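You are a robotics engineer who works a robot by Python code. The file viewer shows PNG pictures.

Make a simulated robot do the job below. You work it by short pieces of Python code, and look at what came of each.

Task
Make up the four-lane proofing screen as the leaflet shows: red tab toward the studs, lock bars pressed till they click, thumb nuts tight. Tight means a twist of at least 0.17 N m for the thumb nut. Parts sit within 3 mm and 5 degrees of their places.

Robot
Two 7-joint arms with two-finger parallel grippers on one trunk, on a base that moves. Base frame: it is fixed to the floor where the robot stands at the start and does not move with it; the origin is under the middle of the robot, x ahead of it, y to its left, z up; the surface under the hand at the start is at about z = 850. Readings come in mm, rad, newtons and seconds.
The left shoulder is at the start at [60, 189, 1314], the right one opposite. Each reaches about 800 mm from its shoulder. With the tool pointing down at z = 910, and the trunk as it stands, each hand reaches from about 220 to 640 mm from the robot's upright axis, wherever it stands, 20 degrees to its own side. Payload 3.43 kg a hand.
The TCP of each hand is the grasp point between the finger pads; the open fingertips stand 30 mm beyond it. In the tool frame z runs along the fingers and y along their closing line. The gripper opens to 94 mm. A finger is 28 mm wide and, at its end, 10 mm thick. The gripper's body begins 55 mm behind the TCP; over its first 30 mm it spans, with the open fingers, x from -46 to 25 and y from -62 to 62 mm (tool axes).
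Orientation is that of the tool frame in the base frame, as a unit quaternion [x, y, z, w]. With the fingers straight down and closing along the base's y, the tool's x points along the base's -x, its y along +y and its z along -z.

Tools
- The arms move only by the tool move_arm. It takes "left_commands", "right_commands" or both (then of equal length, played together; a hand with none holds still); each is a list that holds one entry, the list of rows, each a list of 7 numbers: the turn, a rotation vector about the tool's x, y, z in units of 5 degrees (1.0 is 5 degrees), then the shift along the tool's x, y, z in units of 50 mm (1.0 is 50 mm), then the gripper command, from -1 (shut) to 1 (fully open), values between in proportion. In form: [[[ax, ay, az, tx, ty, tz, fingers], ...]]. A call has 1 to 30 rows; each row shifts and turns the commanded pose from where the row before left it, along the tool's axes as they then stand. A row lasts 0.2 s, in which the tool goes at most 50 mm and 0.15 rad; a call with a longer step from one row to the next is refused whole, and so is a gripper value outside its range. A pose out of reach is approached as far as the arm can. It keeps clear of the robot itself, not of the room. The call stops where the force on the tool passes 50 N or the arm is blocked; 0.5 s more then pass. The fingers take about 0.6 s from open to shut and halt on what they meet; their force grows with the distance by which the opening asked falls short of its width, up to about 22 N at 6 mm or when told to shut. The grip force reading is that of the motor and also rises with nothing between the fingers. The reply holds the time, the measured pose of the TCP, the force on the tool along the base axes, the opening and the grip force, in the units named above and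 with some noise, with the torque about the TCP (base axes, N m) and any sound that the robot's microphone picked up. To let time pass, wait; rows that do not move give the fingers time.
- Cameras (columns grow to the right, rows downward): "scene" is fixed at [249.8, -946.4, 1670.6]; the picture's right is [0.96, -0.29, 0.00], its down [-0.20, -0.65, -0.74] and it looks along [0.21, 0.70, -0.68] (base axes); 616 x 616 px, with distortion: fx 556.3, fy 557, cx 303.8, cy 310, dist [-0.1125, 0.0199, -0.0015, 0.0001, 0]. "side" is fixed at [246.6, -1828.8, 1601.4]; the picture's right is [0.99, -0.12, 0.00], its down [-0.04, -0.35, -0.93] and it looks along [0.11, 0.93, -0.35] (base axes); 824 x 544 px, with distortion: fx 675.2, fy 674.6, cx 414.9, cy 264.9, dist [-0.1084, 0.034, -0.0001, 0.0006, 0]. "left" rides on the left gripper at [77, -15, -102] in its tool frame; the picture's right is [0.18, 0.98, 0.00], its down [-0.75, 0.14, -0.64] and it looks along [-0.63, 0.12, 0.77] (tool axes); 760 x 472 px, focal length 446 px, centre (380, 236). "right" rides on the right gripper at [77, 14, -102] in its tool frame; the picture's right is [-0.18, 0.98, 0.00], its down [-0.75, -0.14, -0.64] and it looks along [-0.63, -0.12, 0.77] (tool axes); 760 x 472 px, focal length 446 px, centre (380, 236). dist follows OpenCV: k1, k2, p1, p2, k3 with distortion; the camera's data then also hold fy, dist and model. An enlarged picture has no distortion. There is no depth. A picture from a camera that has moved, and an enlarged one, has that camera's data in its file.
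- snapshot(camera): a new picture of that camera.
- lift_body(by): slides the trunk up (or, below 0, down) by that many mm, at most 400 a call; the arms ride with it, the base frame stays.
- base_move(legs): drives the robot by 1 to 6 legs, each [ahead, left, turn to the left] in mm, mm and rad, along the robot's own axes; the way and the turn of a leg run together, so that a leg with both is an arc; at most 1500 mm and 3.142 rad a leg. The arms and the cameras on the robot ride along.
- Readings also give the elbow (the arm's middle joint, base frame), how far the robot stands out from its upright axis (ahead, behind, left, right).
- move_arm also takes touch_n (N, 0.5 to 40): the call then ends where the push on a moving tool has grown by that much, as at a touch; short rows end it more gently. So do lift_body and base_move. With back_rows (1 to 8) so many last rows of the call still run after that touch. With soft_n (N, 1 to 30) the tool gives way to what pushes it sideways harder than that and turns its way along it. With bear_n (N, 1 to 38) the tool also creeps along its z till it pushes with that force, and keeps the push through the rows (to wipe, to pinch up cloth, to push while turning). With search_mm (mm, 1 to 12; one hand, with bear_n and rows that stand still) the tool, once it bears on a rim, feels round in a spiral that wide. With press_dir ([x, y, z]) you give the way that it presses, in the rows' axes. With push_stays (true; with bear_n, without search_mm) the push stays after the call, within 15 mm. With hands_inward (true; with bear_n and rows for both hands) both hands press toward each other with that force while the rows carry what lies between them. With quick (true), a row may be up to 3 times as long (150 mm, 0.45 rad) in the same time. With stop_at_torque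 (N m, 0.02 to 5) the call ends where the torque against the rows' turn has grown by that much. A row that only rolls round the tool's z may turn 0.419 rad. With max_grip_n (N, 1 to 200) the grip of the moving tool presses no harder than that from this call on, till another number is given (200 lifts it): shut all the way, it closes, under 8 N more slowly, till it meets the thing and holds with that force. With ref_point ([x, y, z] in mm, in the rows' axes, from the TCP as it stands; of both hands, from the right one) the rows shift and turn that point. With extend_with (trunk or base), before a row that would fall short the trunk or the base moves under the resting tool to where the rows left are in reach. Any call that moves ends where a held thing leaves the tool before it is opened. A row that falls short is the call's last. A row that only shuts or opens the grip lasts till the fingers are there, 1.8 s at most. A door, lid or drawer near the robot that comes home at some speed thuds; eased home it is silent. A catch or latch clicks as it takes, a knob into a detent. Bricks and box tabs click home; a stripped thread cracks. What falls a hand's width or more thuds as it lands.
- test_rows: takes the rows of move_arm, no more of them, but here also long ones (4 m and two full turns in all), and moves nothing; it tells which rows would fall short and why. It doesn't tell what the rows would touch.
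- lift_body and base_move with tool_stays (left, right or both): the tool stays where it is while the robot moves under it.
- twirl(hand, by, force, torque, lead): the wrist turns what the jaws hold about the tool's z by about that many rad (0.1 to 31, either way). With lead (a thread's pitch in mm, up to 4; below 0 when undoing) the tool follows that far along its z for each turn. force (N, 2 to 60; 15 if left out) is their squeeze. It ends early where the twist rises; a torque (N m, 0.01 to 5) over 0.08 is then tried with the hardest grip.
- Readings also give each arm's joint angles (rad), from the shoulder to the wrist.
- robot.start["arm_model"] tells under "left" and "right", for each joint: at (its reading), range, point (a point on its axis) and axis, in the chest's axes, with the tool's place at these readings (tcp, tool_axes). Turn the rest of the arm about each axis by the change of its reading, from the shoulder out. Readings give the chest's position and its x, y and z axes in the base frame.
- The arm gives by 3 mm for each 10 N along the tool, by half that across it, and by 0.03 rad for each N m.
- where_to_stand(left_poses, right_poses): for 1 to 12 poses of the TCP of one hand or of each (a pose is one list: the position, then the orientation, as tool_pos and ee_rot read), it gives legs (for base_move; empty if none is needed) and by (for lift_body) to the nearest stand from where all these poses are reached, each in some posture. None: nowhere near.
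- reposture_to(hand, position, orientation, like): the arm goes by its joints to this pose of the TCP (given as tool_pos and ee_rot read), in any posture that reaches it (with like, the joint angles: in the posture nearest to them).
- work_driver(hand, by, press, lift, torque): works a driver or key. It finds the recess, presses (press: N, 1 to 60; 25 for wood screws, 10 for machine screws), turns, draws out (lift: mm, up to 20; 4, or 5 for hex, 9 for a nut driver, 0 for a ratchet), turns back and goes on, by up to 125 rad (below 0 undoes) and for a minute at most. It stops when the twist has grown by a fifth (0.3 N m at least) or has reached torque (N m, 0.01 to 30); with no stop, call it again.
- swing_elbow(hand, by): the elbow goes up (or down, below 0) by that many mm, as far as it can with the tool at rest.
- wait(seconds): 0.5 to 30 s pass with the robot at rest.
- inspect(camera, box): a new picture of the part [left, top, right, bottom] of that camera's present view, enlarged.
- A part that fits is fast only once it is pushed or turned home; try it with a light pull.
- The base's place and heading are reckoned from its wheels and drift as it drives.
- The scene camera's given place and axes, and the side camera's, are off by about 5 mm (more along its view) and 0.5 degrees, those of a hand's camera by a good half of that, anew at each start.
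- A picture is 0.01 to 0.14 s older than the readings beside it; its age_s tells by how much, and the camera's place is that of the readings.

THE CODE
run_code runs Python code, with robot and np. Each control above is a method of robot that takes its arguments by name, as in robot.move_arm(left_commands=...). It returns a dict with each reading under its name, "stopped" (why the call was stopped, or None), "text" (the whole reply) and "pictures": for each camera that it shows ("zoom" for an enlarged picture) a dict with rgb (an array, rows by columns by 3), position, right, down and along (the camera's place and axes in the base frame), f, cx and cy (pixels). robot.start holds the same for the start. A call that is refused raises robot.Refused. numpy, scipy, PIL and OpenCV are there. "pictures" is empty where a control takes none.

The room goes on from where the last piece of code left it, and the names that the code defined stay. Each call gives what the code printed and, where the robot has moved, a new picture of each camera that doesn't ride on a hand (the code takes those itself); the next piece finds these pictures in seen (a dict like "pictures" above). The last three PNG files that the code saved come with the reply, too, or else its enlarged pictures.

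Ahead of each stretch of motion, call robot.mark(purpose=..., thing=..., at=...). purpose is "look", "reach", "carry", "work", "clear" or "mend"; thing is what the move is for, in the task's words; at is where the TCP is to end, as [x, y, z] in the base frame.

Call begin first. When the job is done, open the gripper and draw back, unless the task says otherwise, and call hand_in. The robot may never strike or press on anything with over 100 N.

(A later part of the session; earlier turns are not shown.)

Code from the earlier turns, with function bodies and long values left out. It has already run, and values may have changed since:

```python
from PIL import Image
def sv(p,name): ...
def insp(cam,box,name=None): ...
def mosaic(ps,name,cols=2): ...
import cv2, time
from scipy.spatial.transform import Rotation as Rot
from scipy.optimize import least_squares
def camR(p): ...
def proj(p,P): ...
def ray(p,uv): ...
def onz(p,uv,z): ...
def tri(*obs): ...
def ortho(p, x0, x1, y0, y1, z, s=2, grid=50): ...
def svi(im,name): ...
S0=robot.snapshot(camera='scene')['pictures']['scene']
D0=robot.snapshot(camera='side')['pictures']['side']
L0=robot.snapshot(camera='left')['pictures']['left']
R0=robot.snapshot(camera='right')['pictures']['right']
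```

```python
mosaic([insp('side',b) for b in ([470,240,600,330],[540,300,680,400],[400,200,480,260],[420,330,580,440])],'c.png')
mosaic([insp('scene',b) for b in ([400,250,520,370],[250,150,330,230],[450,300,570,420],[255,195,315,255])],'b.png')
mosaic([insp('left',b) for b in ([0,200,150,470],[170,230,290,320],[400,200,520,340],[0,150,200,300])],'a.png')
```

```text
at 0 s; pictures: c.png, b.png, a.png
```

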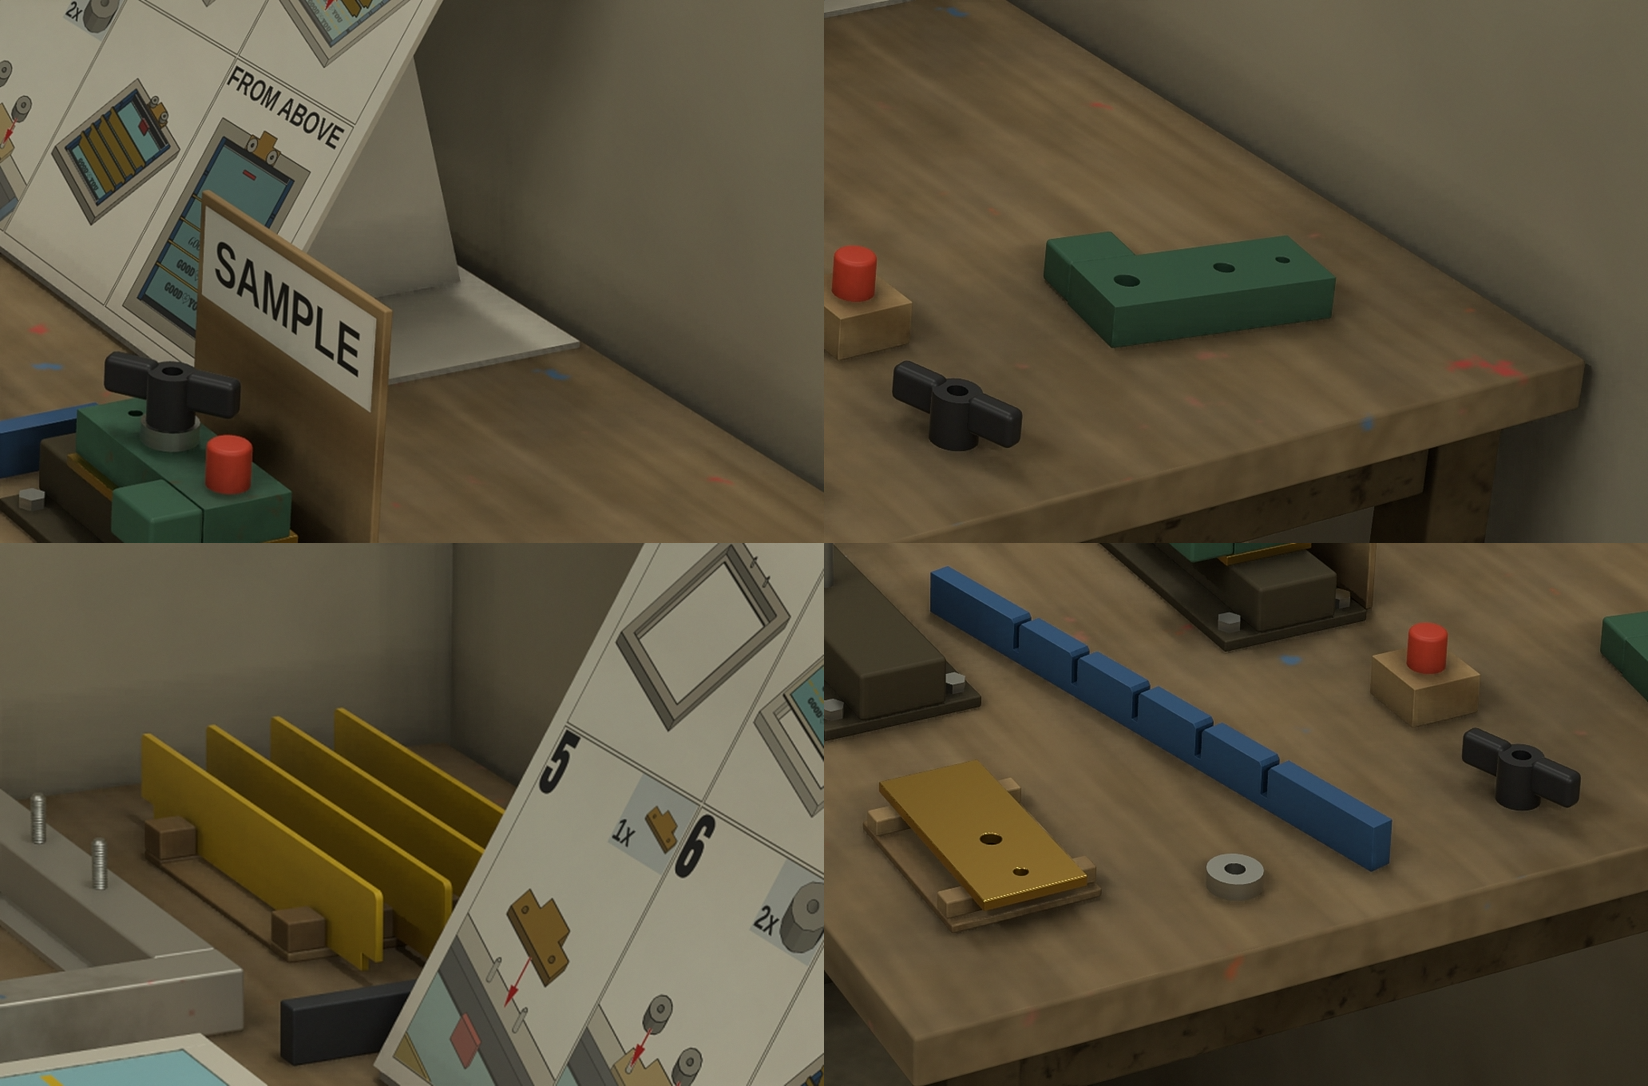

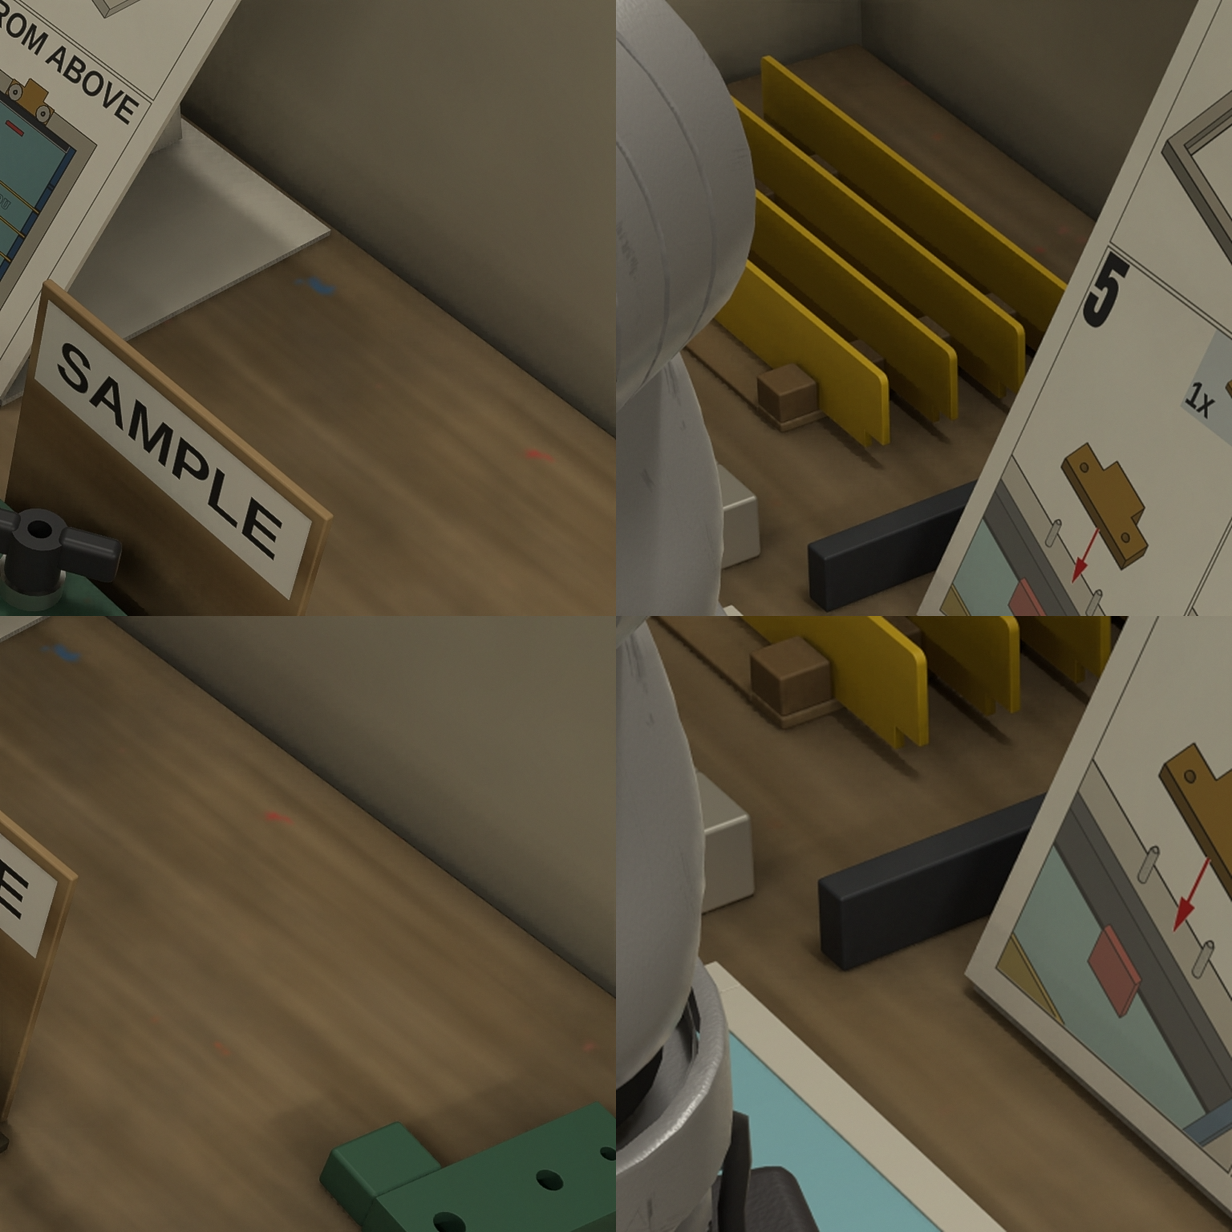

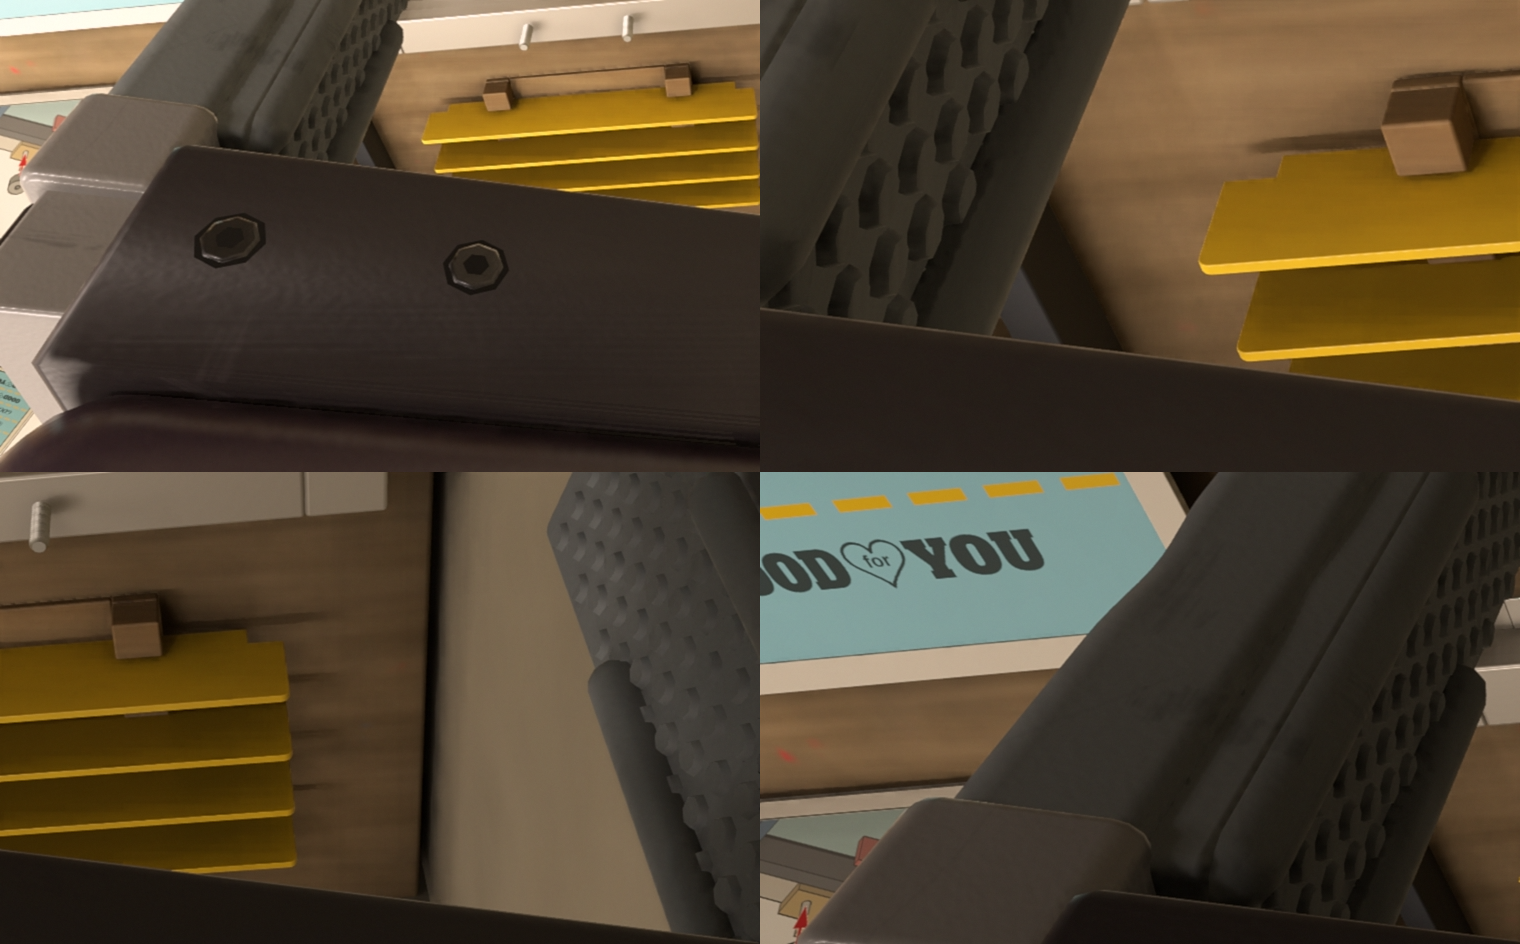

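```python
SZ={'scene':(616,616),'side':(824,544),'left':(760,472),'right':(760,472)}
def snap(cam): return robot.snapshot(camera=cam)['pictures'][cam]
def zoomat(cam,P,mag=6,base=None):
    b=base or snap(cam); W,H=SZ[cam]; u,v=proj(b,P); w=W/mag/2; h=H/mag/2
    u=min(max(u,w),W-w); v=min(max(v,h),H-h)
    return insp(cam,[max(0,float(u-w)),max(0,float(v-h)),min(W,float(u+w)),min(H,float(v+h))])
def ticks(p,step=50,gain=1.0):
    im=np.clip(np.asarray(p['rgb'] if isinstance(p,dict) else p).astype(float)*gain,0,255).astype('uint8').copy()
    H,W=im.shape[:2]
    for x in range(0,W,step):
        for y in range(0,H,step):
            cv2.circle(im,(x,y),1,(0,255,0),-1)
    for x in range(0,W,step*2): cv2.putText(im,str(x),(x+2,12),0,.4,(255,255,255),1)
    for y in range(step*2,H,step*2): cv2.putText(im,str(y),(2,y-2),0,.4,(255,255,255),1)
    return im
Z={}
Z['s1']=insp('scene',[240,290,380,430]); Z['d1']=insp('side',[370,275,500,360]); Z['r1']=insp('right',[390,0,760,230])
svi(ticks(Z['s1'],gain=1.4),'a.png');svi(ticks(Z['d1'],gain=1.4),'b.png');svi(ticks(Z['r1']),'c.png')
for k in Z: print({a:b for a,b in Z[k].items() if a!='rgb'})
```

```text
{'position': array([ 249.8, -946.4, 1670.6]), 'right': array([ 0.96, -0.29,  0.  ]), 'down': array([-0.2 , -0.65, -0.74]), 'along': array([ 0.21,  0.7 , -0.68]), 'f': 2428.5, 'cx': 280.6, 'cy': 87.7, 'age_s': 0.069}
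{'position': array([  246.6, -1828.8,  1601.4]), 'right': array([ 0.99, -0.12,  0.  ]), 'down': array([-0.04, -0.35, -0.93]), 'along': array([ 0.11,  0.93, -0.35]), 'f': 4266.5, 'cx': 284.5, 'cy': -62.5, 'age_s': 0.074}
{'position': array([ 245.6, -417.7, 1266.9]), 'right': array([0.18, 0.98, 0.  ]), 'down': array([ 0.75, -0.14,  0.64]), 'along': array([ 0.63, -0.12, -0.77]), 'f': 914.7, 'cx': -19.8, 'cy': 484.3, 'age_s': 0.093}
at 0 s; pictures: a.png, b.png, c.png
```

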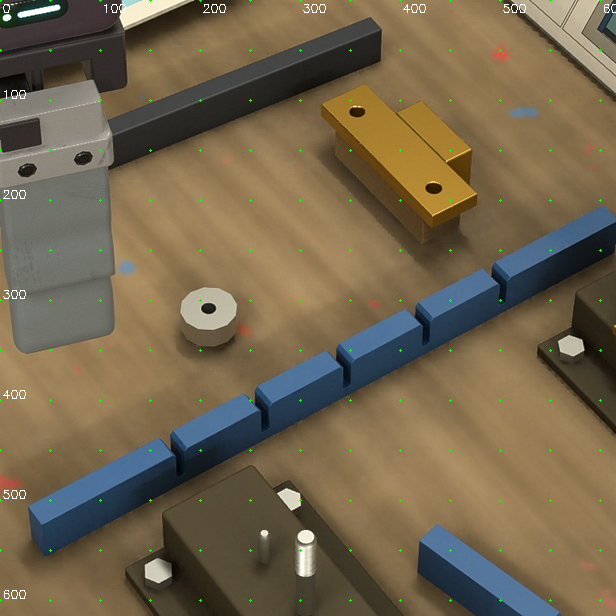

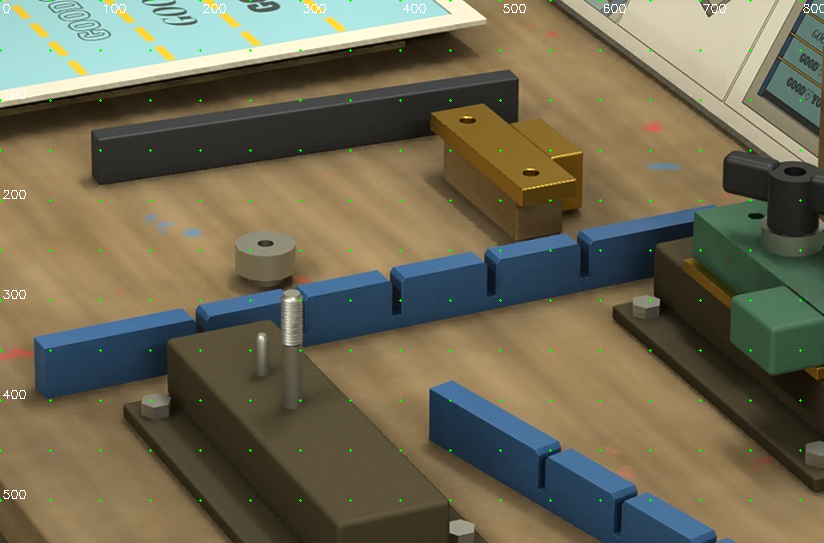

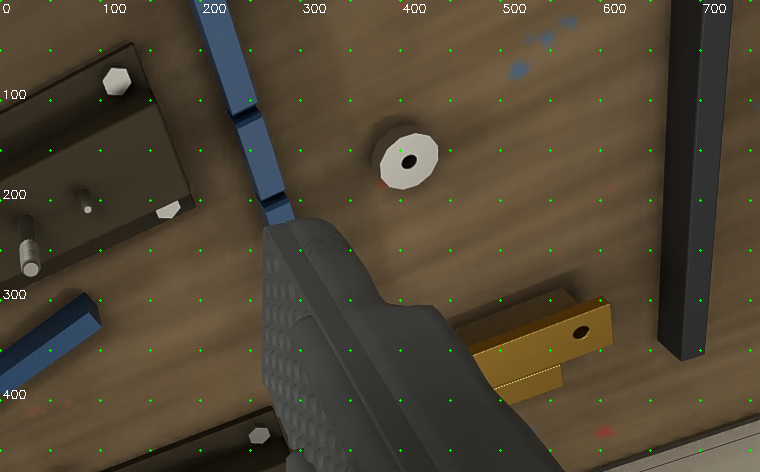

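```python
pts={'nut':((208.5,308.5),(265.5,243.5),(409,161.5)),
'hole':((357.5,111.5),(467.5,120.5),(581,332)),
'red':((501,55),(654,128),(604,432)),
'blue':((126,267.5),(193,232),(518,70)),
'bolt':((158,570),(155.5,402),(117,81)),
'bolt2':((571,344.5),(646,302.5),(259,436)),
'stud':((305.5,536.5),(291.5,293),(31,269.5))}
for k,(a,b,c) in pts.items():
    print(k,tri((Z['s1'],a),(Z['d1'],b),(Z['r1'],c)),tri((Z['s1'],a),(Z['r1'],c)),tri((Z['d1'],b),(Z['r1'],c)),tri((Z['s1'],a),(Z['d1'],b)))
Z['d2']=insp('side',[330,200,460,286]); Z['l2']=insp('left',[200,120,500,320]); Z['s2']=insp('scene',[240,140,340,240])
svi(ticks(Z['d2'],gain=1.4),'a.png');svi(ticks(Z['l2']),'b.png');svi(ticks(Z['s2'],gain=1.8),'c.png')
```

```text
nut (array([ 425.42, -256.62,  871.99]), [8.62, 5.4, 4.4]) (array([ 421.61, -265.56,  889.67]), [4.92, 4.92]) (array([ 423.41, -261.22,  870.31]), [1.83, 1.83]) (array([ 428.93, -234.24,  857.67]), [4.2, 4.2])
hole (array([ 522.3 , -169.58,  884.18]), [9.74, 5.23, 5.52]) (array([ 519.26, -176.12,  894.84]), [7.13, 7.13]) (array([ 518.85, -176.25,  883.48]), [1.09, 1.09]) (array([ 528.  , -144.73,  870.57]), [5.01, 5.01])
red (array([ 613.18, -124.18,  856.57]), [10.03, 5.07, 5.93]) (array([ 610.98, -128.59,  864.17]), [7.68, 7.68]) (array([ 609.11, -131.48,  856.05]), [0.69, 0.69]) (array([620.37, -99.36, 843.41]), [5.25, 5.25])
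blue (array([ 400.18, -208.59,  856.41]), [8.94, 5.28, 4.89]) (array([ 395.3 , -223.26,  880.69]), [4.81, 4.81]) (array([ 398.3 , -213.87,  855.  ]), [1.81, 1.81]) (array([ 403.28, -183.27,  840.72]), [3.84, 3.84])
bolt (array([ 369.81, -378.92,  865.38]), [7.66, 5.68, 3.58]) (array([ 368.29, -383.07,  881.05]), [3.17, 3.17]) (array([ 368.3 , -382.53,  862.97]), [2.26, 2.26]) (array([ 371.85, -361.16,  851.86]), [3.97, 3.97])
bolt2 (array([ 570.65, -318.7 ,  867.12]), [9.09, 5.43, 4.53]) (array([ 568.  , -321.55,  876.14]), [6.21, 6.21]) (array([ 567.88, -323.16,  865.36]), [1.37, 1.37]) (array([ 576.6 , -300.21,  854.96]), [5.15, 5.15])
stud (array([ 415.97, -425.61,  930.33]), [7.02, 5.22, 3.01]) (array([ 414.83, -427.14,  939.49]), [3.79, 3.79]) (array([ 414.3 , -428.82,  928.25]), [1.95, 1.95]) (array([ 418.72, -411.31,  919.73]), [4.15, 4.15])
at 0 s; pictures: a.png, b.png, c.png
```

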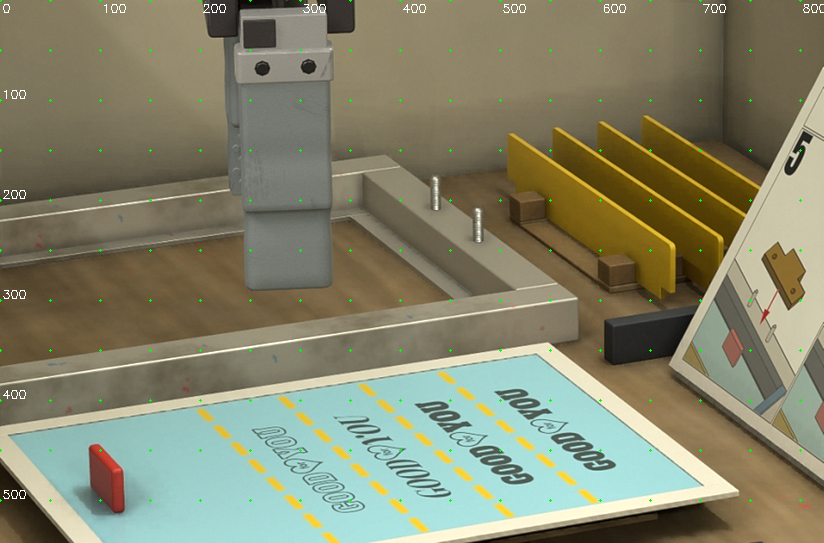

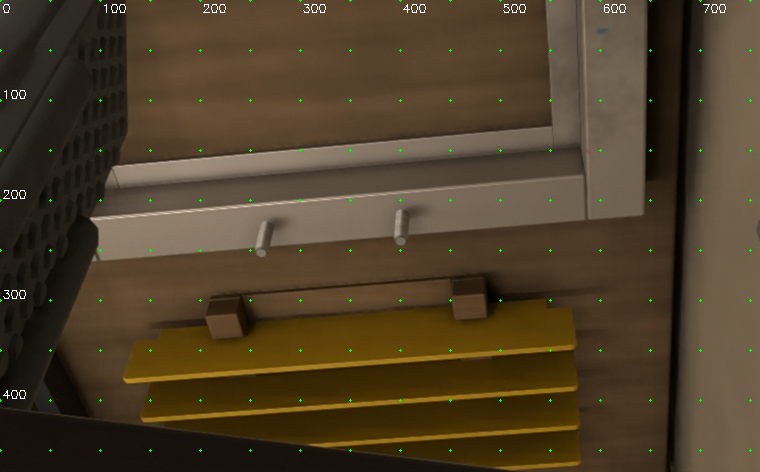

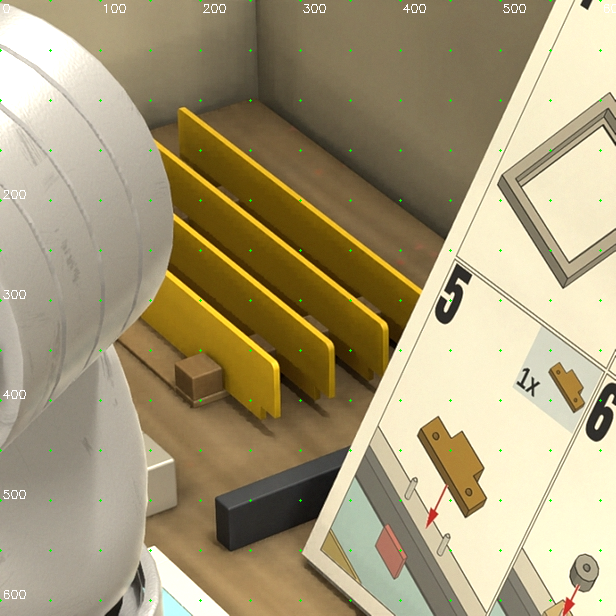

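```python
CAL={c:np.zeros(6) for c in SZ}
def corr(p,cam,c=None):
    c=CAL[cam] if c is None else c
    R=camR(p); U,_,Vt=np.linalg.svd(R); R=U@Vt
    R2=Rot.from_rotvec(np.radians(c[:3])).as_matrix()@R
    q=dict(p); q['right'],q['down'],q['along']=R2; q['position']=np.array(p['position'])+R.T@c[3:]; return q
camof={'s':'scene','d':'side','l':'left','r':'right'}
OBS={k:{'s1':a,'d1':b,'r1':c} for k,(a,b,c) in pts.items()}
OBS.update({'studL':{'d2':(435.5,178),'l2':(400.5,241)},'studR':{'d2':(478,209.5),'l2':(261,252.5)},
'fFL':{'d2':(387,155),'l2':(644,214)},'lipFL':{'d2':(350,218),'l2':(552,127)},
'dv1L':{'d2':(511,133),'l2':(576,347)},'dv1R':{'d2':(674,243),'l2':(124,381),'s2':(278,362)},
'dv2L':{'d2':(556,127),'l2':(578,388)},'dv2R':{'d2':(721,236),'l2':(141,420),'s2':(333,341)},
'dv4L':{'d2':(645,115),'s2':(181,107)},'fFR':{'d2':(578,299),'s2':(175,461)},'k2':{'d2':(612,363),'s2':(229,550)},
'tip':{'s1':(66,344),'d2':(289,288)}})
def BA(OBS,known,level):
    names=list(OBS); X0=np.array([tri(*[(corr(Z[k],camof[k[0]]),uv) for k,uv in OBS[n].items()])[0] for n in names])
    cams=list(SZ)
    def f(x):
        cs={c:x[6*i:6*i+6] for i,c in enumerate(cams)}; X=x[24:].reshape(-1,3); res=[]
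        C={k:corr(Z[k],camof[k[0]],cs[camof[k[0]]]) for k in Z}
        for n,P in zip(names,X):
            for k,uv in OBS[n].items(): res+=list((proj(C[k],P)-uv)/1.0)
            if n in known: res+=list((P-known[n])/1.5)
        for g in level:
            zs=[X[names.index(n)][2] for n in g]; res+=list((np.array(zs)-np.mean(zs))/.5)
        for c in cams:
            s=1 if c in('scene','side') else .55
            res+=list(cs[c][:3]/(.5*s))+list(cs[c][3:]/(np.array([4,4,7])*s))
        return np.array(res)
    s=least_squares(f,np.r_[np.concatenate([CAL[c] for c in cams]),X0.ravel()])
    for i,c in enumerate(cams): CAL[c]=s.x[6*i:6*i+6]; print(c,CAL[c])
    print('rms',np.sqrt(np.mean(s.fun**2)))
    return dict(zip(names,s.x[24:].reshape(-1,3)))
PT=BA(OBS,{'tip':np.array([321.1,-491,1135.3])},[['red','blue','k2'],['fFL','fFR'],['dv1L','dv1R','dv2L','dv2R','dv4L'],['bolt','bolt2'],['studL','studR']])
for k,v in PT.items(): print(k,v)
Z['d3']=insp('side',[283,222,403,302]); Z['s3']=insp('scene',[90,185,240,335]); Z['s4']=insp('scene',[240,215,360,335])
svi(ticks(Z['d3'],gain=1.4),'a.png');svi(ticks(Z['s3'],gain=1.4),'b.png');svi(ticks(Z['s4'],gain=1.4),'c.png')
```

```text
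scene [ 0.57  0.06 -0.31 -1.19  3.81  3.93]
side [ 0.07 -0.04 -0.38  1.5  -0.08 -0.19]
left [ 0.21 -0.03  0.02  0.21  0.13 -1.32]
right [-0.25 -0.   -0.14  0.16 -1.55 -2.07]
rms 0.414176063075191
nut [ 423.96 -257.43  865.39]
hole [ 521.3  -170.54  877.3 ]
red [ 612.07 -125.86  849.6 ]
blue [ 398.6  -209.18  849.9 ]
bolt [ 367.7  -380.59  859.62]
bolt2 [ 569.53 -320.29  859.86]
stud [ 414.4  -427.71  924.6 ]
studL [452.49 383.26 891.79]
studR [469.76 325.1  891.79]
fFL [433.71 488.58 872.39]
lipFL [409.27 442.14 851.38]
dv1L [504.16 474.99 887.34]
dv1R [566.63 265.16 887.7 ]
dv2L [531.02 483.21 887.31]
dv2R [593.37 273.41 887.89]
dv4L [584.15 496.97 887.58]
fFR [510.85 227.62 872.5 ]
k2 [523.36 190.01 850.  ]
tip [ 321.95 -491.09 1135.83]
at 0 s; pictures: a.png, b.png, c.png
```

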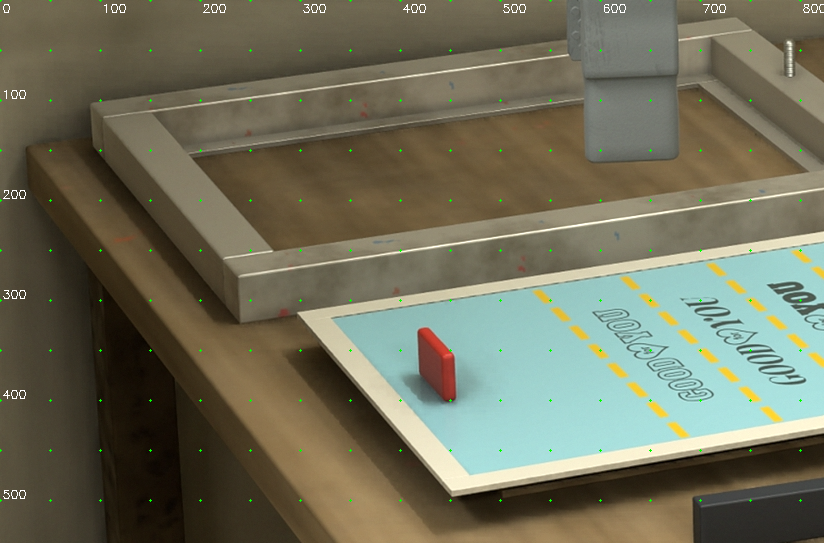

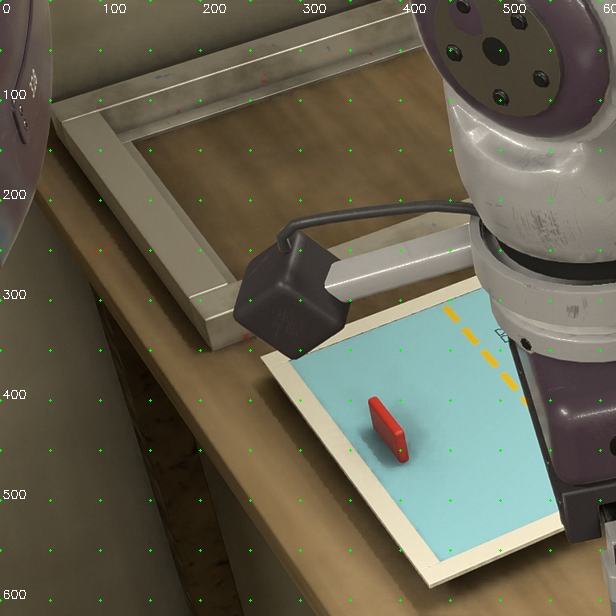

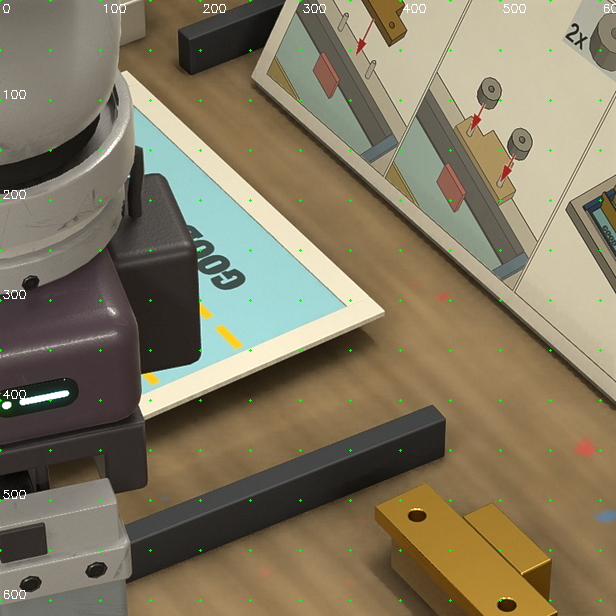

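```python
Z['l3']=insp('left',[0,0,300,230])
OBS.update({'pNL':{'d3':(297,313),'s3':(260.5,357)},'pNR':{'d3':(453,491.5),'s3':(431,584)},
'pFR':{'d2':(738,490.5),'s4':(384,313)},'pFL':{'d2':(549,343),'s4':(126,71),'s2':(155,546)},
'fNL':{'d3':(91,103),'s3':(52,106)},'fNRb':{'d3':(240,323),'s3':(213,350)},'fNR':{'d3':(239,276),'s3':(206,320)},
'dash1':{'l3':(233,785-472),'d2':(442,373)},'dash2':{'l3':(184,698.5-472),'d2':(362,384.5)},'dash3':{'l3':(130,601-472),'d2':(282,397)},'dash4':{'l3':(67,486-472),'d2':(201,409.5),'d3':(536,291),'s3':(446,307)}})
PT=BA(OBS,{'tip':np.array([321.1,-491,1135.3])},[['red','blue','k2','fNRb'],['fFL','fFR','fNL','fNR'],['dv1L','dv1R','dv2L','dv2R','dv4L'],['bolt','bolt2'],['studL','studR'],['pNL','pNR','pFR','pFL','dash1','dash2','dash3','dash4']])
for k,v in PT.items(): print(k,v)
C=lambda k: corr(Z[k],camof[k[0]])
def seg(a,b,n=''):
    d=np.array(b)-np.array(a); print(n,np.array(a),np.array(b),'mid',(np.array(a)+b)/2,'len %.1f ang %.2f'%(np.linalg.norm(d[:2]),np.degrees(np.arctan2(d[1],d[0]))))
for a,b in [('pNL','pFL'),('pNR','pFR'),('pNR','pNL'),('pFR','pFL'),('fNL','fFL'),('fNR','fFR'),('fNR','fNL'),('fFR','fFL'),('studR','studL'),('dv1R','dv1L')]: seg(PT[a],PT[b],a+b)
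Z['s5']=insp('scene',[280,105,490,335]); Z['d5']=insp('side',[420,165,620,300])
svi(ticks(Z['s5']),'a.png');svi(ticks(Z['d5']),'b.png');svi(ticks(Z['l3']),'c.png')
```

```text
scene [ 0.52  0.06 -0.32 -1.17  4.24  3.92]
side [ 0.04 -0.04 -0.36  1.29  0.3  -1.3 ]
left [ 0.27 -0.07  0.06  0.03  0.09 -0.63]
right [-0.25 -0.03 -0.16  0.4  -1.55 -2.21]
rms 0.4231167579109219
nut [ 424.11 -256.82  865.34]
hole [ 521.52 -169.88  877.33]
red [ 612.37 -125.13  849.63]
blue [ 398.73 -208.53  849.88]
bolt [ 367.8  -380.07  859.5 ]
bolt2 [ 569.78 -319.72  859.8 ]
stud [ 414.51 -427.27  924.53]
studL [452.56 383.45 892.33]
studR [469.86 325.43 892.3 ]
fFL [433.67 488.43 873.16]
lipFL [409.37 442.13 852.02]
dv1L [504.17 475.07 887.88]
dv1R [566.83 265.72 888.19]
dv2L [531.03 483.33 887.84]
dv2R [593.58 273.97 888.38]
dv4L [584.46 497.98 888.06]
fFR [510.95 227.69 873.25]
k2 [523.69 191.24 850.03]
tip [ 321.92 -491.03 1135.98]
pNL [201.94  92.19 868.01]
pNR [ 265.82 -118.87  867.91]
pFR [551.56 -34.63 868.26]
pFL [489.28 177.67 867.94]
fNL [ 98.32 388.05 873.44]
fNRb [175.02 130.67 849.83]
fNR [175.83 128.87 873.32]
dash1 [431.86 142.65 867.75]
dash2 [390.91 130.12 868.03]
dash3 [350.68 118.08 868.  ]
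dash4 [309.86 106.03 867.99]
pNLpFL [201.94  92.19 868.01] [489.28 177.67 867.94] mid [345.61 134.93 867.97] len 299.8 ang 16.57
pNRpFR [ 265.82 -118.87  867.91] [551.56 -34.63 868.26] mid [408.69 -76.75 868.08] len 297.9 ang 16.43
pNRpNL [ 265.82 -118.87  867.91] [201.94  92.19 868.01] mid [233.88 -13.34 867.96] len 220.5 ang 106.84
pFRpFL [551.56 -34.63 868.26] [489.28 177.67 867.94] mid [520.42  71.52 868.1 ] len 221.2 ang 106.35
fNLfFL [ 98.32 388.05 873.44] [433.67 488.43 873.16] mid [265.99 438.24 873.3 ] len 350.0 ang 16.66
fNRfFR [175.83 128.87 873.32] [510.95 227.69 873.25] mid [343.39 178.28 873.29] len 349.4 ang 16.43
fNRfNL [175.83 128.87 873.32] [ 98.32 388.05 873.44] mid [137.08 258.46 873.38] len 270.5 ang 106.65
fFRfFL [510.95 227.69 873.25] [433.67 488.43 873.16] mid [472.31 358.06 873.21] len 271.9 ang 106.51
studRstudL [469.86 325.43 892.3 ] [452.56 383.45 892.33] mid [461.21 354.44 892.31] len 60.5 ang 106.61
dv1Rdv1L [566.83 265.72 888.19] [504.17 475.07 887.88] mid [535.5  370.4  888.03] len 218.5 ang 106.66
at 0 s; pictures: a.png, b.png, c.png
```

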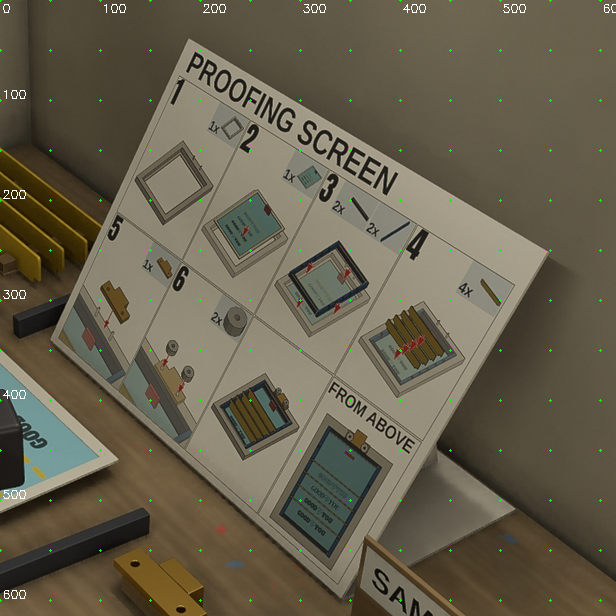

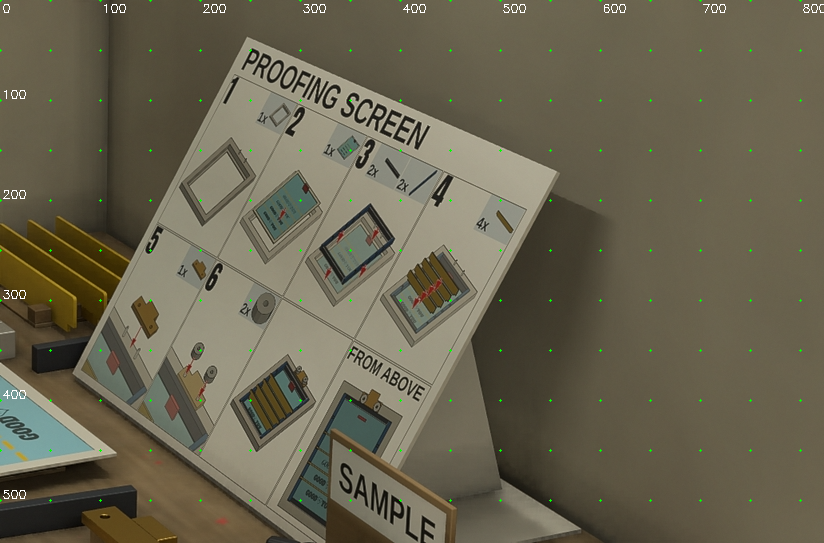

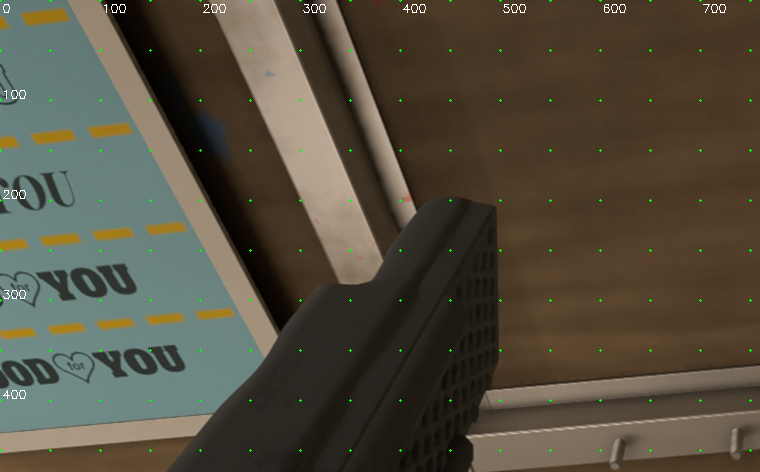

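```python
TH=16.55; FC=(PT['fNL']+PT['fFL']+PT['fNR']+PT['fFR'])/4; FC[2]=0; print(FC)
def Rz(d): return Rot.from_euler('z',d,degrees=True).as_matrix()
def T(P): return (np.asarray(P,float)-FC)@Rz(TH)
def W(Q): return np.asarray(Q,float)@Rz(TH).T+FC
for k,v in PT.items(): print(k,T(v))
lTL=tri((C('s5'),(189,39)),(C('d5'),(248,37)));lTR=tri((C('s5'),(546,252)),(C('d5'),(556,171)));lBL=tri((C('s5'),(51,340)),(C('d5'),(73,373)))
print('leaflet',T(lTL[0]),T(lTR[0]),T(lBL[0]),lTL[1],lTR[1],lBL[1])
print('tab',T(tri((C('s3'),(373,398)),(C('d3'),(423,328)))[0]),T(tri((C('s3'),(398,433)),(C('d3'),(449,355)))[0]),T(onz(C('s3'),(404,462),868)),T(onz(C('d3'),(450,401),868)))
print('black1',T(onz(C('d1'),(99,184),850)),T(onz(C('s4'),(444,456),850)),T(tri((C('s4'),(445,419)),(C('r1'),(682,361)))[0]),T(tri((C('s4'),(434,405)),(C('r1'),(704,356)))[0]))
print('blue1',T(onz(C('d1'),(46,398),850)),T(onz(C('s1'),(45,555),850)),T(tri((C('s1'),(41,525)),(C('d1'),(44,349)))[0]),T(tri((C('s1'),(29,505)),(C('d1'),(35,337)))[0]))
print('blue2',T(tri((C('s1'),(419,540)),(C('d1'),(430,388)),(C('r1'),(87,311)))[0]),T(tri((C('s1'),(437,525)),(C('d1'),(451,381)),(C('r1'),(101,325)))[0]))
print('table NL',T(onz(C('d3'),(27,146),850)),'far L',T(onz(C('s2'),(258,99),850)))
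# rectify 'from above'
A,B,D=lTL[0],lTR[0],lBL[0]
p=corr(insp('scene',[360,240,450,330]),'scene')
ex=(B-A); ey=(D-A); print(np.linalg.norm(ex),np.linalg.norm(ey))
a=np.linspace(.72,1,800); b=np.linspace(.5,1,int(800*.5*np.linalg.norm(ey)/(.28*np.linalg.norm(ex))))
Bq,Aq=np.meshgrid(b,a,indexing='ij'); uv=proj(p,A+Aq[...,None]*ex+Bq[...,None]*ey).astype('float32')
svi(ticks(cv2.remap(np.asarray(p['rgb']).astype('uint8'),uv[...,0],uv[...,1],cv2.INTER_CUBIC),gain=1.5),'a.png')
mosaic([insp('side',b) for b in ([140,0,440,260],[140,280,400,544])],'b.png',1)
sv(insp('scene',[0,380,260,616]),'c.png')
```

```text
[304.69 308.26   0.  ]
nut [ -46.5  -575.68  865.34]
hole [  71.64 -520.09  877.33]
red [ 171.48 -503.08  849.63]
blue [ -57.07 -522.17  849.88]
bolt [-135.57 -677.79  859.5 ]
bolt2 [  75.23 -677.47  859.8 ]
stud [-104.24 -736.34  924.53]
studL [163.16  29.95 892.33]
studR [163.22 -30.59 892.3 ]
fFL [174.95 135.96 873.16]
lipFL [138.47  98.51 852.02]
dv1L [238.73 103.08 887.88]
dv1R [ 239.16 -115.44  888.19]
dv2L [266.82 103.34 887.84]
dv2R [ 267.15 -115.16  888.38]
dv4L [322.22 102.17 888.06]
fFR [ 174.76 -135.98  873.25]
k2 [ 176.59 -174.55  850.03]
tip [-211.17 -771.08 1135.98]
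pNL [-160.05 -177.85  868.01]
pNR [-158.93 -398.36  867.91]
pFR [ 138.97 -399.    868.26]
pFL [ 139.74 -177.76  867.94]
fNL [-175.09  135.27  873.44]
fNRb [-174.89 -133.29  849.83]
fNR [-174.62 -135.25  873.32]
dash1 [  74.73 -194.97  867.75]
dash2 [  31.9  -195.32  868.03]
dash3 [ -10.09 -195.4   868.  ]
dash4 [ -52.65 -195.33  867.99]
leaflet [ 347.37 -201.96 1116.14] [ 346.77 -623.65 1115.94] [ 195.75 -203.09  856.55] [0.03, 0.03] [0.11, 0.11] [0.16, 0.16]
tab [-130.23 -272.58  889.78] [-130.4  -306.5   889.53] [-130.66 -305.5   868.  ] [-129.83 -305.43  868.  ]
black1 [ -75.17 -460.37  850.  ] [ 118.72 -473.47  850.  ] [ 118.7  -473.39  870.99] [ 119.87 -463.82  871.45]
blue1 [-166.39 -640.46  850.  ] [-166.59 -639.69  850.  ] [-166.76 -640.18  870.93] [-166.01 -628.67  870.75]
blue2 [ -45.73 -730.66  870.89] [ -35.21 -727.85  870.23]
table NL [-206.03  152.05  850.  ] far L [394.21 150.65 850.  ]
421.69052472186104 300.6283853246336
at 0 s; pictures: a.png, b.png, c.png
```

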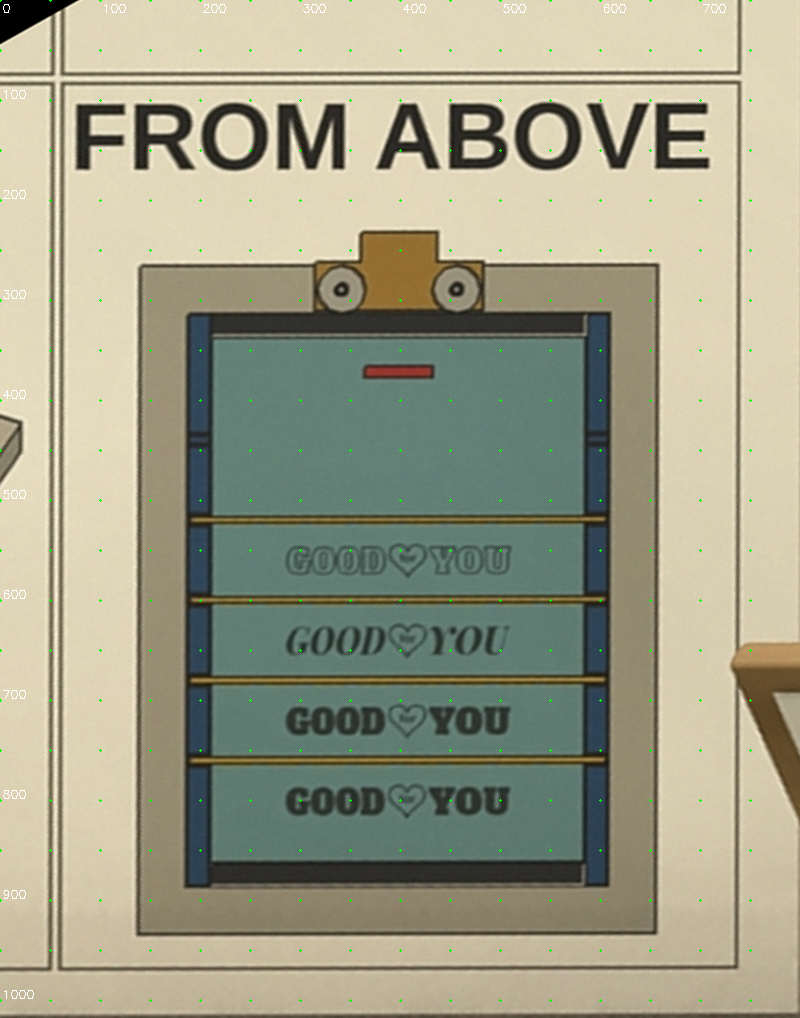

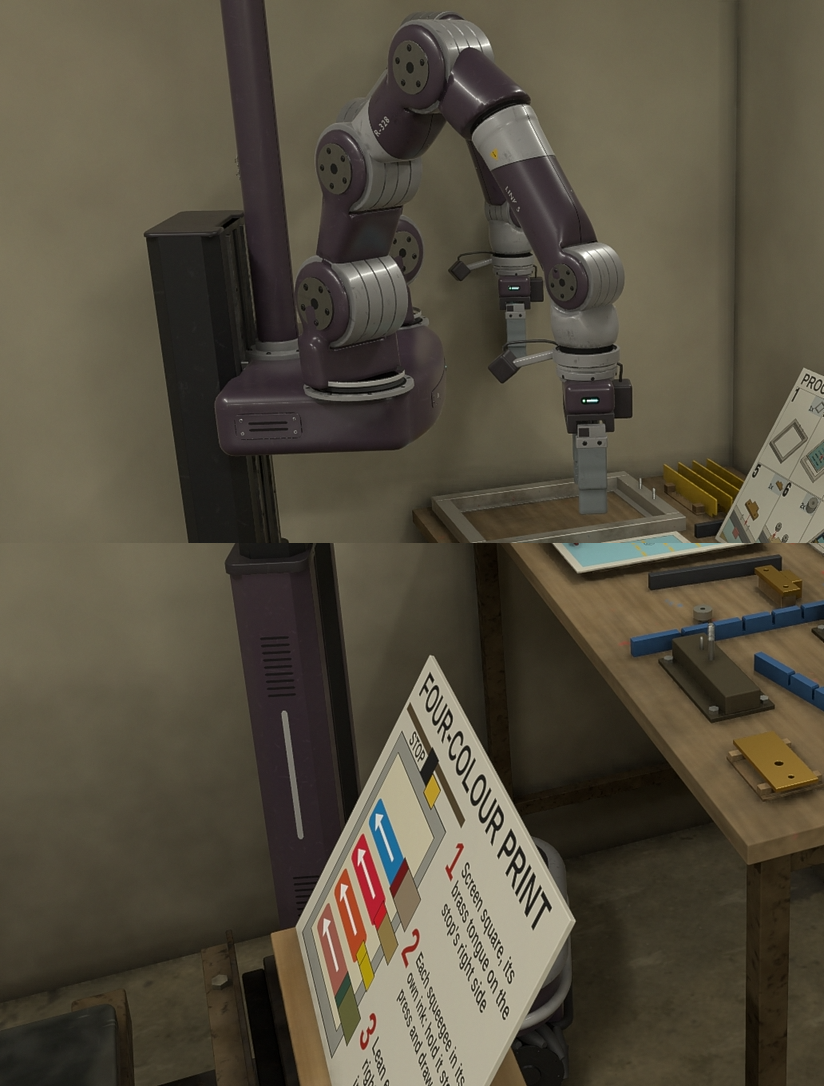

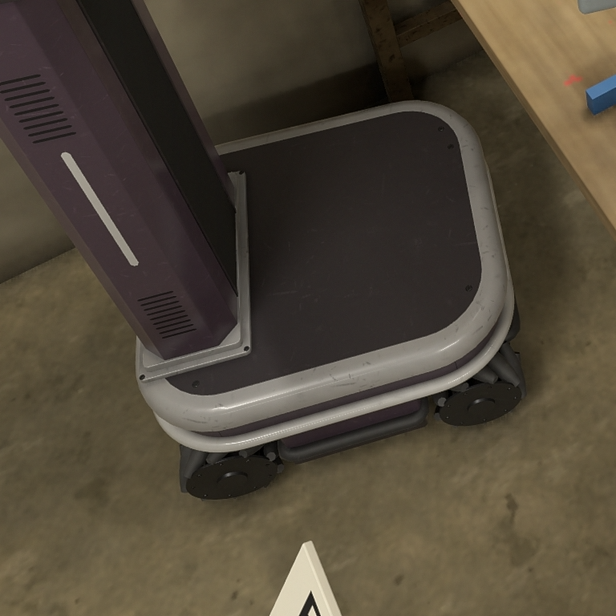

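```python
R0m=np.diag([-1.,1,-1])
def Ryaw(psi,tilt=(0,0,0)):  # tilt: rotvec in base axes, degrees
    return Rot.from_rotvec(np.radians(tilt)).as_matrix()@Rz(psi)@R0m
ST=dict(robot.start); LOG=[]
def upd(r):
    for k,v in r.items():
        if k!='pictures': ST[k]=v
    LOG.append({k:v for k,v in r.items() if k!='pictures'}); return r
def pose(h='left'): return np.array(ST[h+'_tool_pos'],float),Rot.from_quat(ST[h+'_ee_rot']).as_matrix()
def yt(R):
    z=-R[:,2]; ax=np.cross([0,0,1],z); n=np.linalg.norm(ax); t=ax/n*np.arctan2(n,z[2]) if n>1e-9 else np.zeros(3)
    M=Rot.from_rotvec(-t).as_matrix()@R@R0m
    return np.degrees(np.arctan2(M[1,0],M[0,0])),np.degrees(t)
def show(h='left'):
    p,R=pose(h); y,t=yt(R)
    print('pos',p,'T',T(p),'yaw %.2f'%y,'tilt',t[:2],'w',ST[h+'_width'],'gf',ST[h+'_gripper_force'],'F',ST[h+'_wrist_force'],'M',ST[h+'_torque'],'stop',ST['stopped'],'t',ST['clock'])
def plan(wps,h='left',v=42,w=0.135,blend=60,w0=None,start=None,acc=2.5,minrows=1):
    """wps: list of (pos, yaw, width[, tilt]); smooth path -> rows"""
    p,R=start or pose(h); y,t=yt(R)
    y+=360*np.round((YAW[h]-y)/360)
    K=[np.r_[p,y,t,GW[h] if w0 is None else w0]]
    for q in wps: K.append(np.r_[q[0],q[1],q[3] if len(q)>3 else (0,0,0),q[2]])
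    K=np.array(K,float); D=[K[0]]
    for i in range(1,len(K)-1):
        la=np.linalg.norm(K[i,:3]-K[i-1,:3]); lb=np.linalg.norm(K[i+1,:3]-K[i,:3])
        a=K[i]+(K[i-1]-K[i])*min(.5,blend/max(la,1e-6)); b=K[i]+(K[i+1]-K[i])*min(.5,blend/max(lb,1e-6))
        for s in np.linspace(0,1,25): D.append((1-s)**2*a+2*s*(1-s)*K[i]+s*s*b)
    D.append(K[-1]); D=np.array(D); d=np.diff(D,axis=0)
    c=np.r_[0,np.cumsum(np.maximum(np.linalg.norm(d[:,:3],axis=1)/v,np.radians(np.linalg.norm(d[:,3:7],axis=1))/w)+1e-9)]
    L=c[-1]; n=max(minrows,int(np.ceil(L+acc if L>acc else 2*np.sqrt(L*acc))))
    tt=(np.arange(n)+.5); sp=np.minimum(1,np.minimum(tt,n-tt)/acc); s=np.cumsum(sp)/sp.sum()*L
    Q=np.array([np.interp(s,c,D[:,j]) for j in range(8)]).T; rows=[]
    for q in Q:
        R2=Ryaw(q[3],q[4:7]); a=Rot.from_matrix(R.T@R2).as_rotvec(); tt=R.T@(q[:3]-p)
        rows.append([float(x) for x in np.r_[np.degrees(a)/5,tt/50,np.clip(q[7]/47-1,-1,1)]]); p,R=q[:3],R2
    return rows,Q
GW={'left':94.,'right':94.}; YAW={'left':0.,'right':0.}
def run(rows,h='left',**kw):
    for i in range(0,len(rows),30):
        r=upd(robot.move_arm(**{h+'_commands':[rows[i:i+30]]},**kw))
        if r['stopped']: break
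    GW[h]=(rows[-1][6]+1)*47; return r
def go(wps,h='left',kw={},**k):
    rows,Q=plan(wps,h,**k); r=run(rows,h,**kw); YAW[h]=Q[-1,3]; show(h); print('  rows',len(rows),'err',pose(h)[0]-Q[-1,:3]); return r
def test(wps,h='left',**k):
    rows,Q=plan(wps,h,**k); print(len(rows),robot.test_rows(**{h+'_commands':[rows]})['text'])
tab=W([-130.2,-288.5,0]); print(tab)
test([(W([-95,-150,1090]),-40,60),(tab+[0,0,985],TH-90,30)])
test([(W([-95,-150,1090]),-40,60),(tab+[0,0,985],TH-90,30),(tab+[0,0,901],TH-90,30),(tab+[0,0,985],TH-90,30),(W([0,-230,985]),TH,30),(W([119.5,0,985]),TH+90,30),(W([119.5,0,885]),TH+90,30)],v=100,w=.4,blend=1)
print(robot.test_rows(left_commands=[[[0,0,-10,-2,0,0,1]]]))
print([repr(ST[k]) for k in ('left_tool_pos','left_ee_rot')])
```

```text
[262.07  -5.38   0.  ]
13 left hand would fall short: row 6, 7, 8, 9, 10 (row 6: the arm would meet the robot's body; short by 4.0 mm and 0.017 rad; another posture of the arm reaches the last pose; with extend_with the robot looks for a place from which the rows are in reach)
18 left hand would fall short: row 4, 5, 6, 7, 8, 9, 10, 11, 12 (row 4: the arm would meet the robot's body; short by 86.0 mm and 0.262 rad; another posture of the arm reaches the last pose; with extend_with the robot looks for a place from which the rows are in reach)
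{'stopped': None, 'text': 'every row is in reach', 'every row is in reach': '', 'pictures': {}}
['[253.9, 366.2, 1142.2]', '[0.0, 1.0, 0.0, 0.001]']
at 0 s; pictures: scene, side
```

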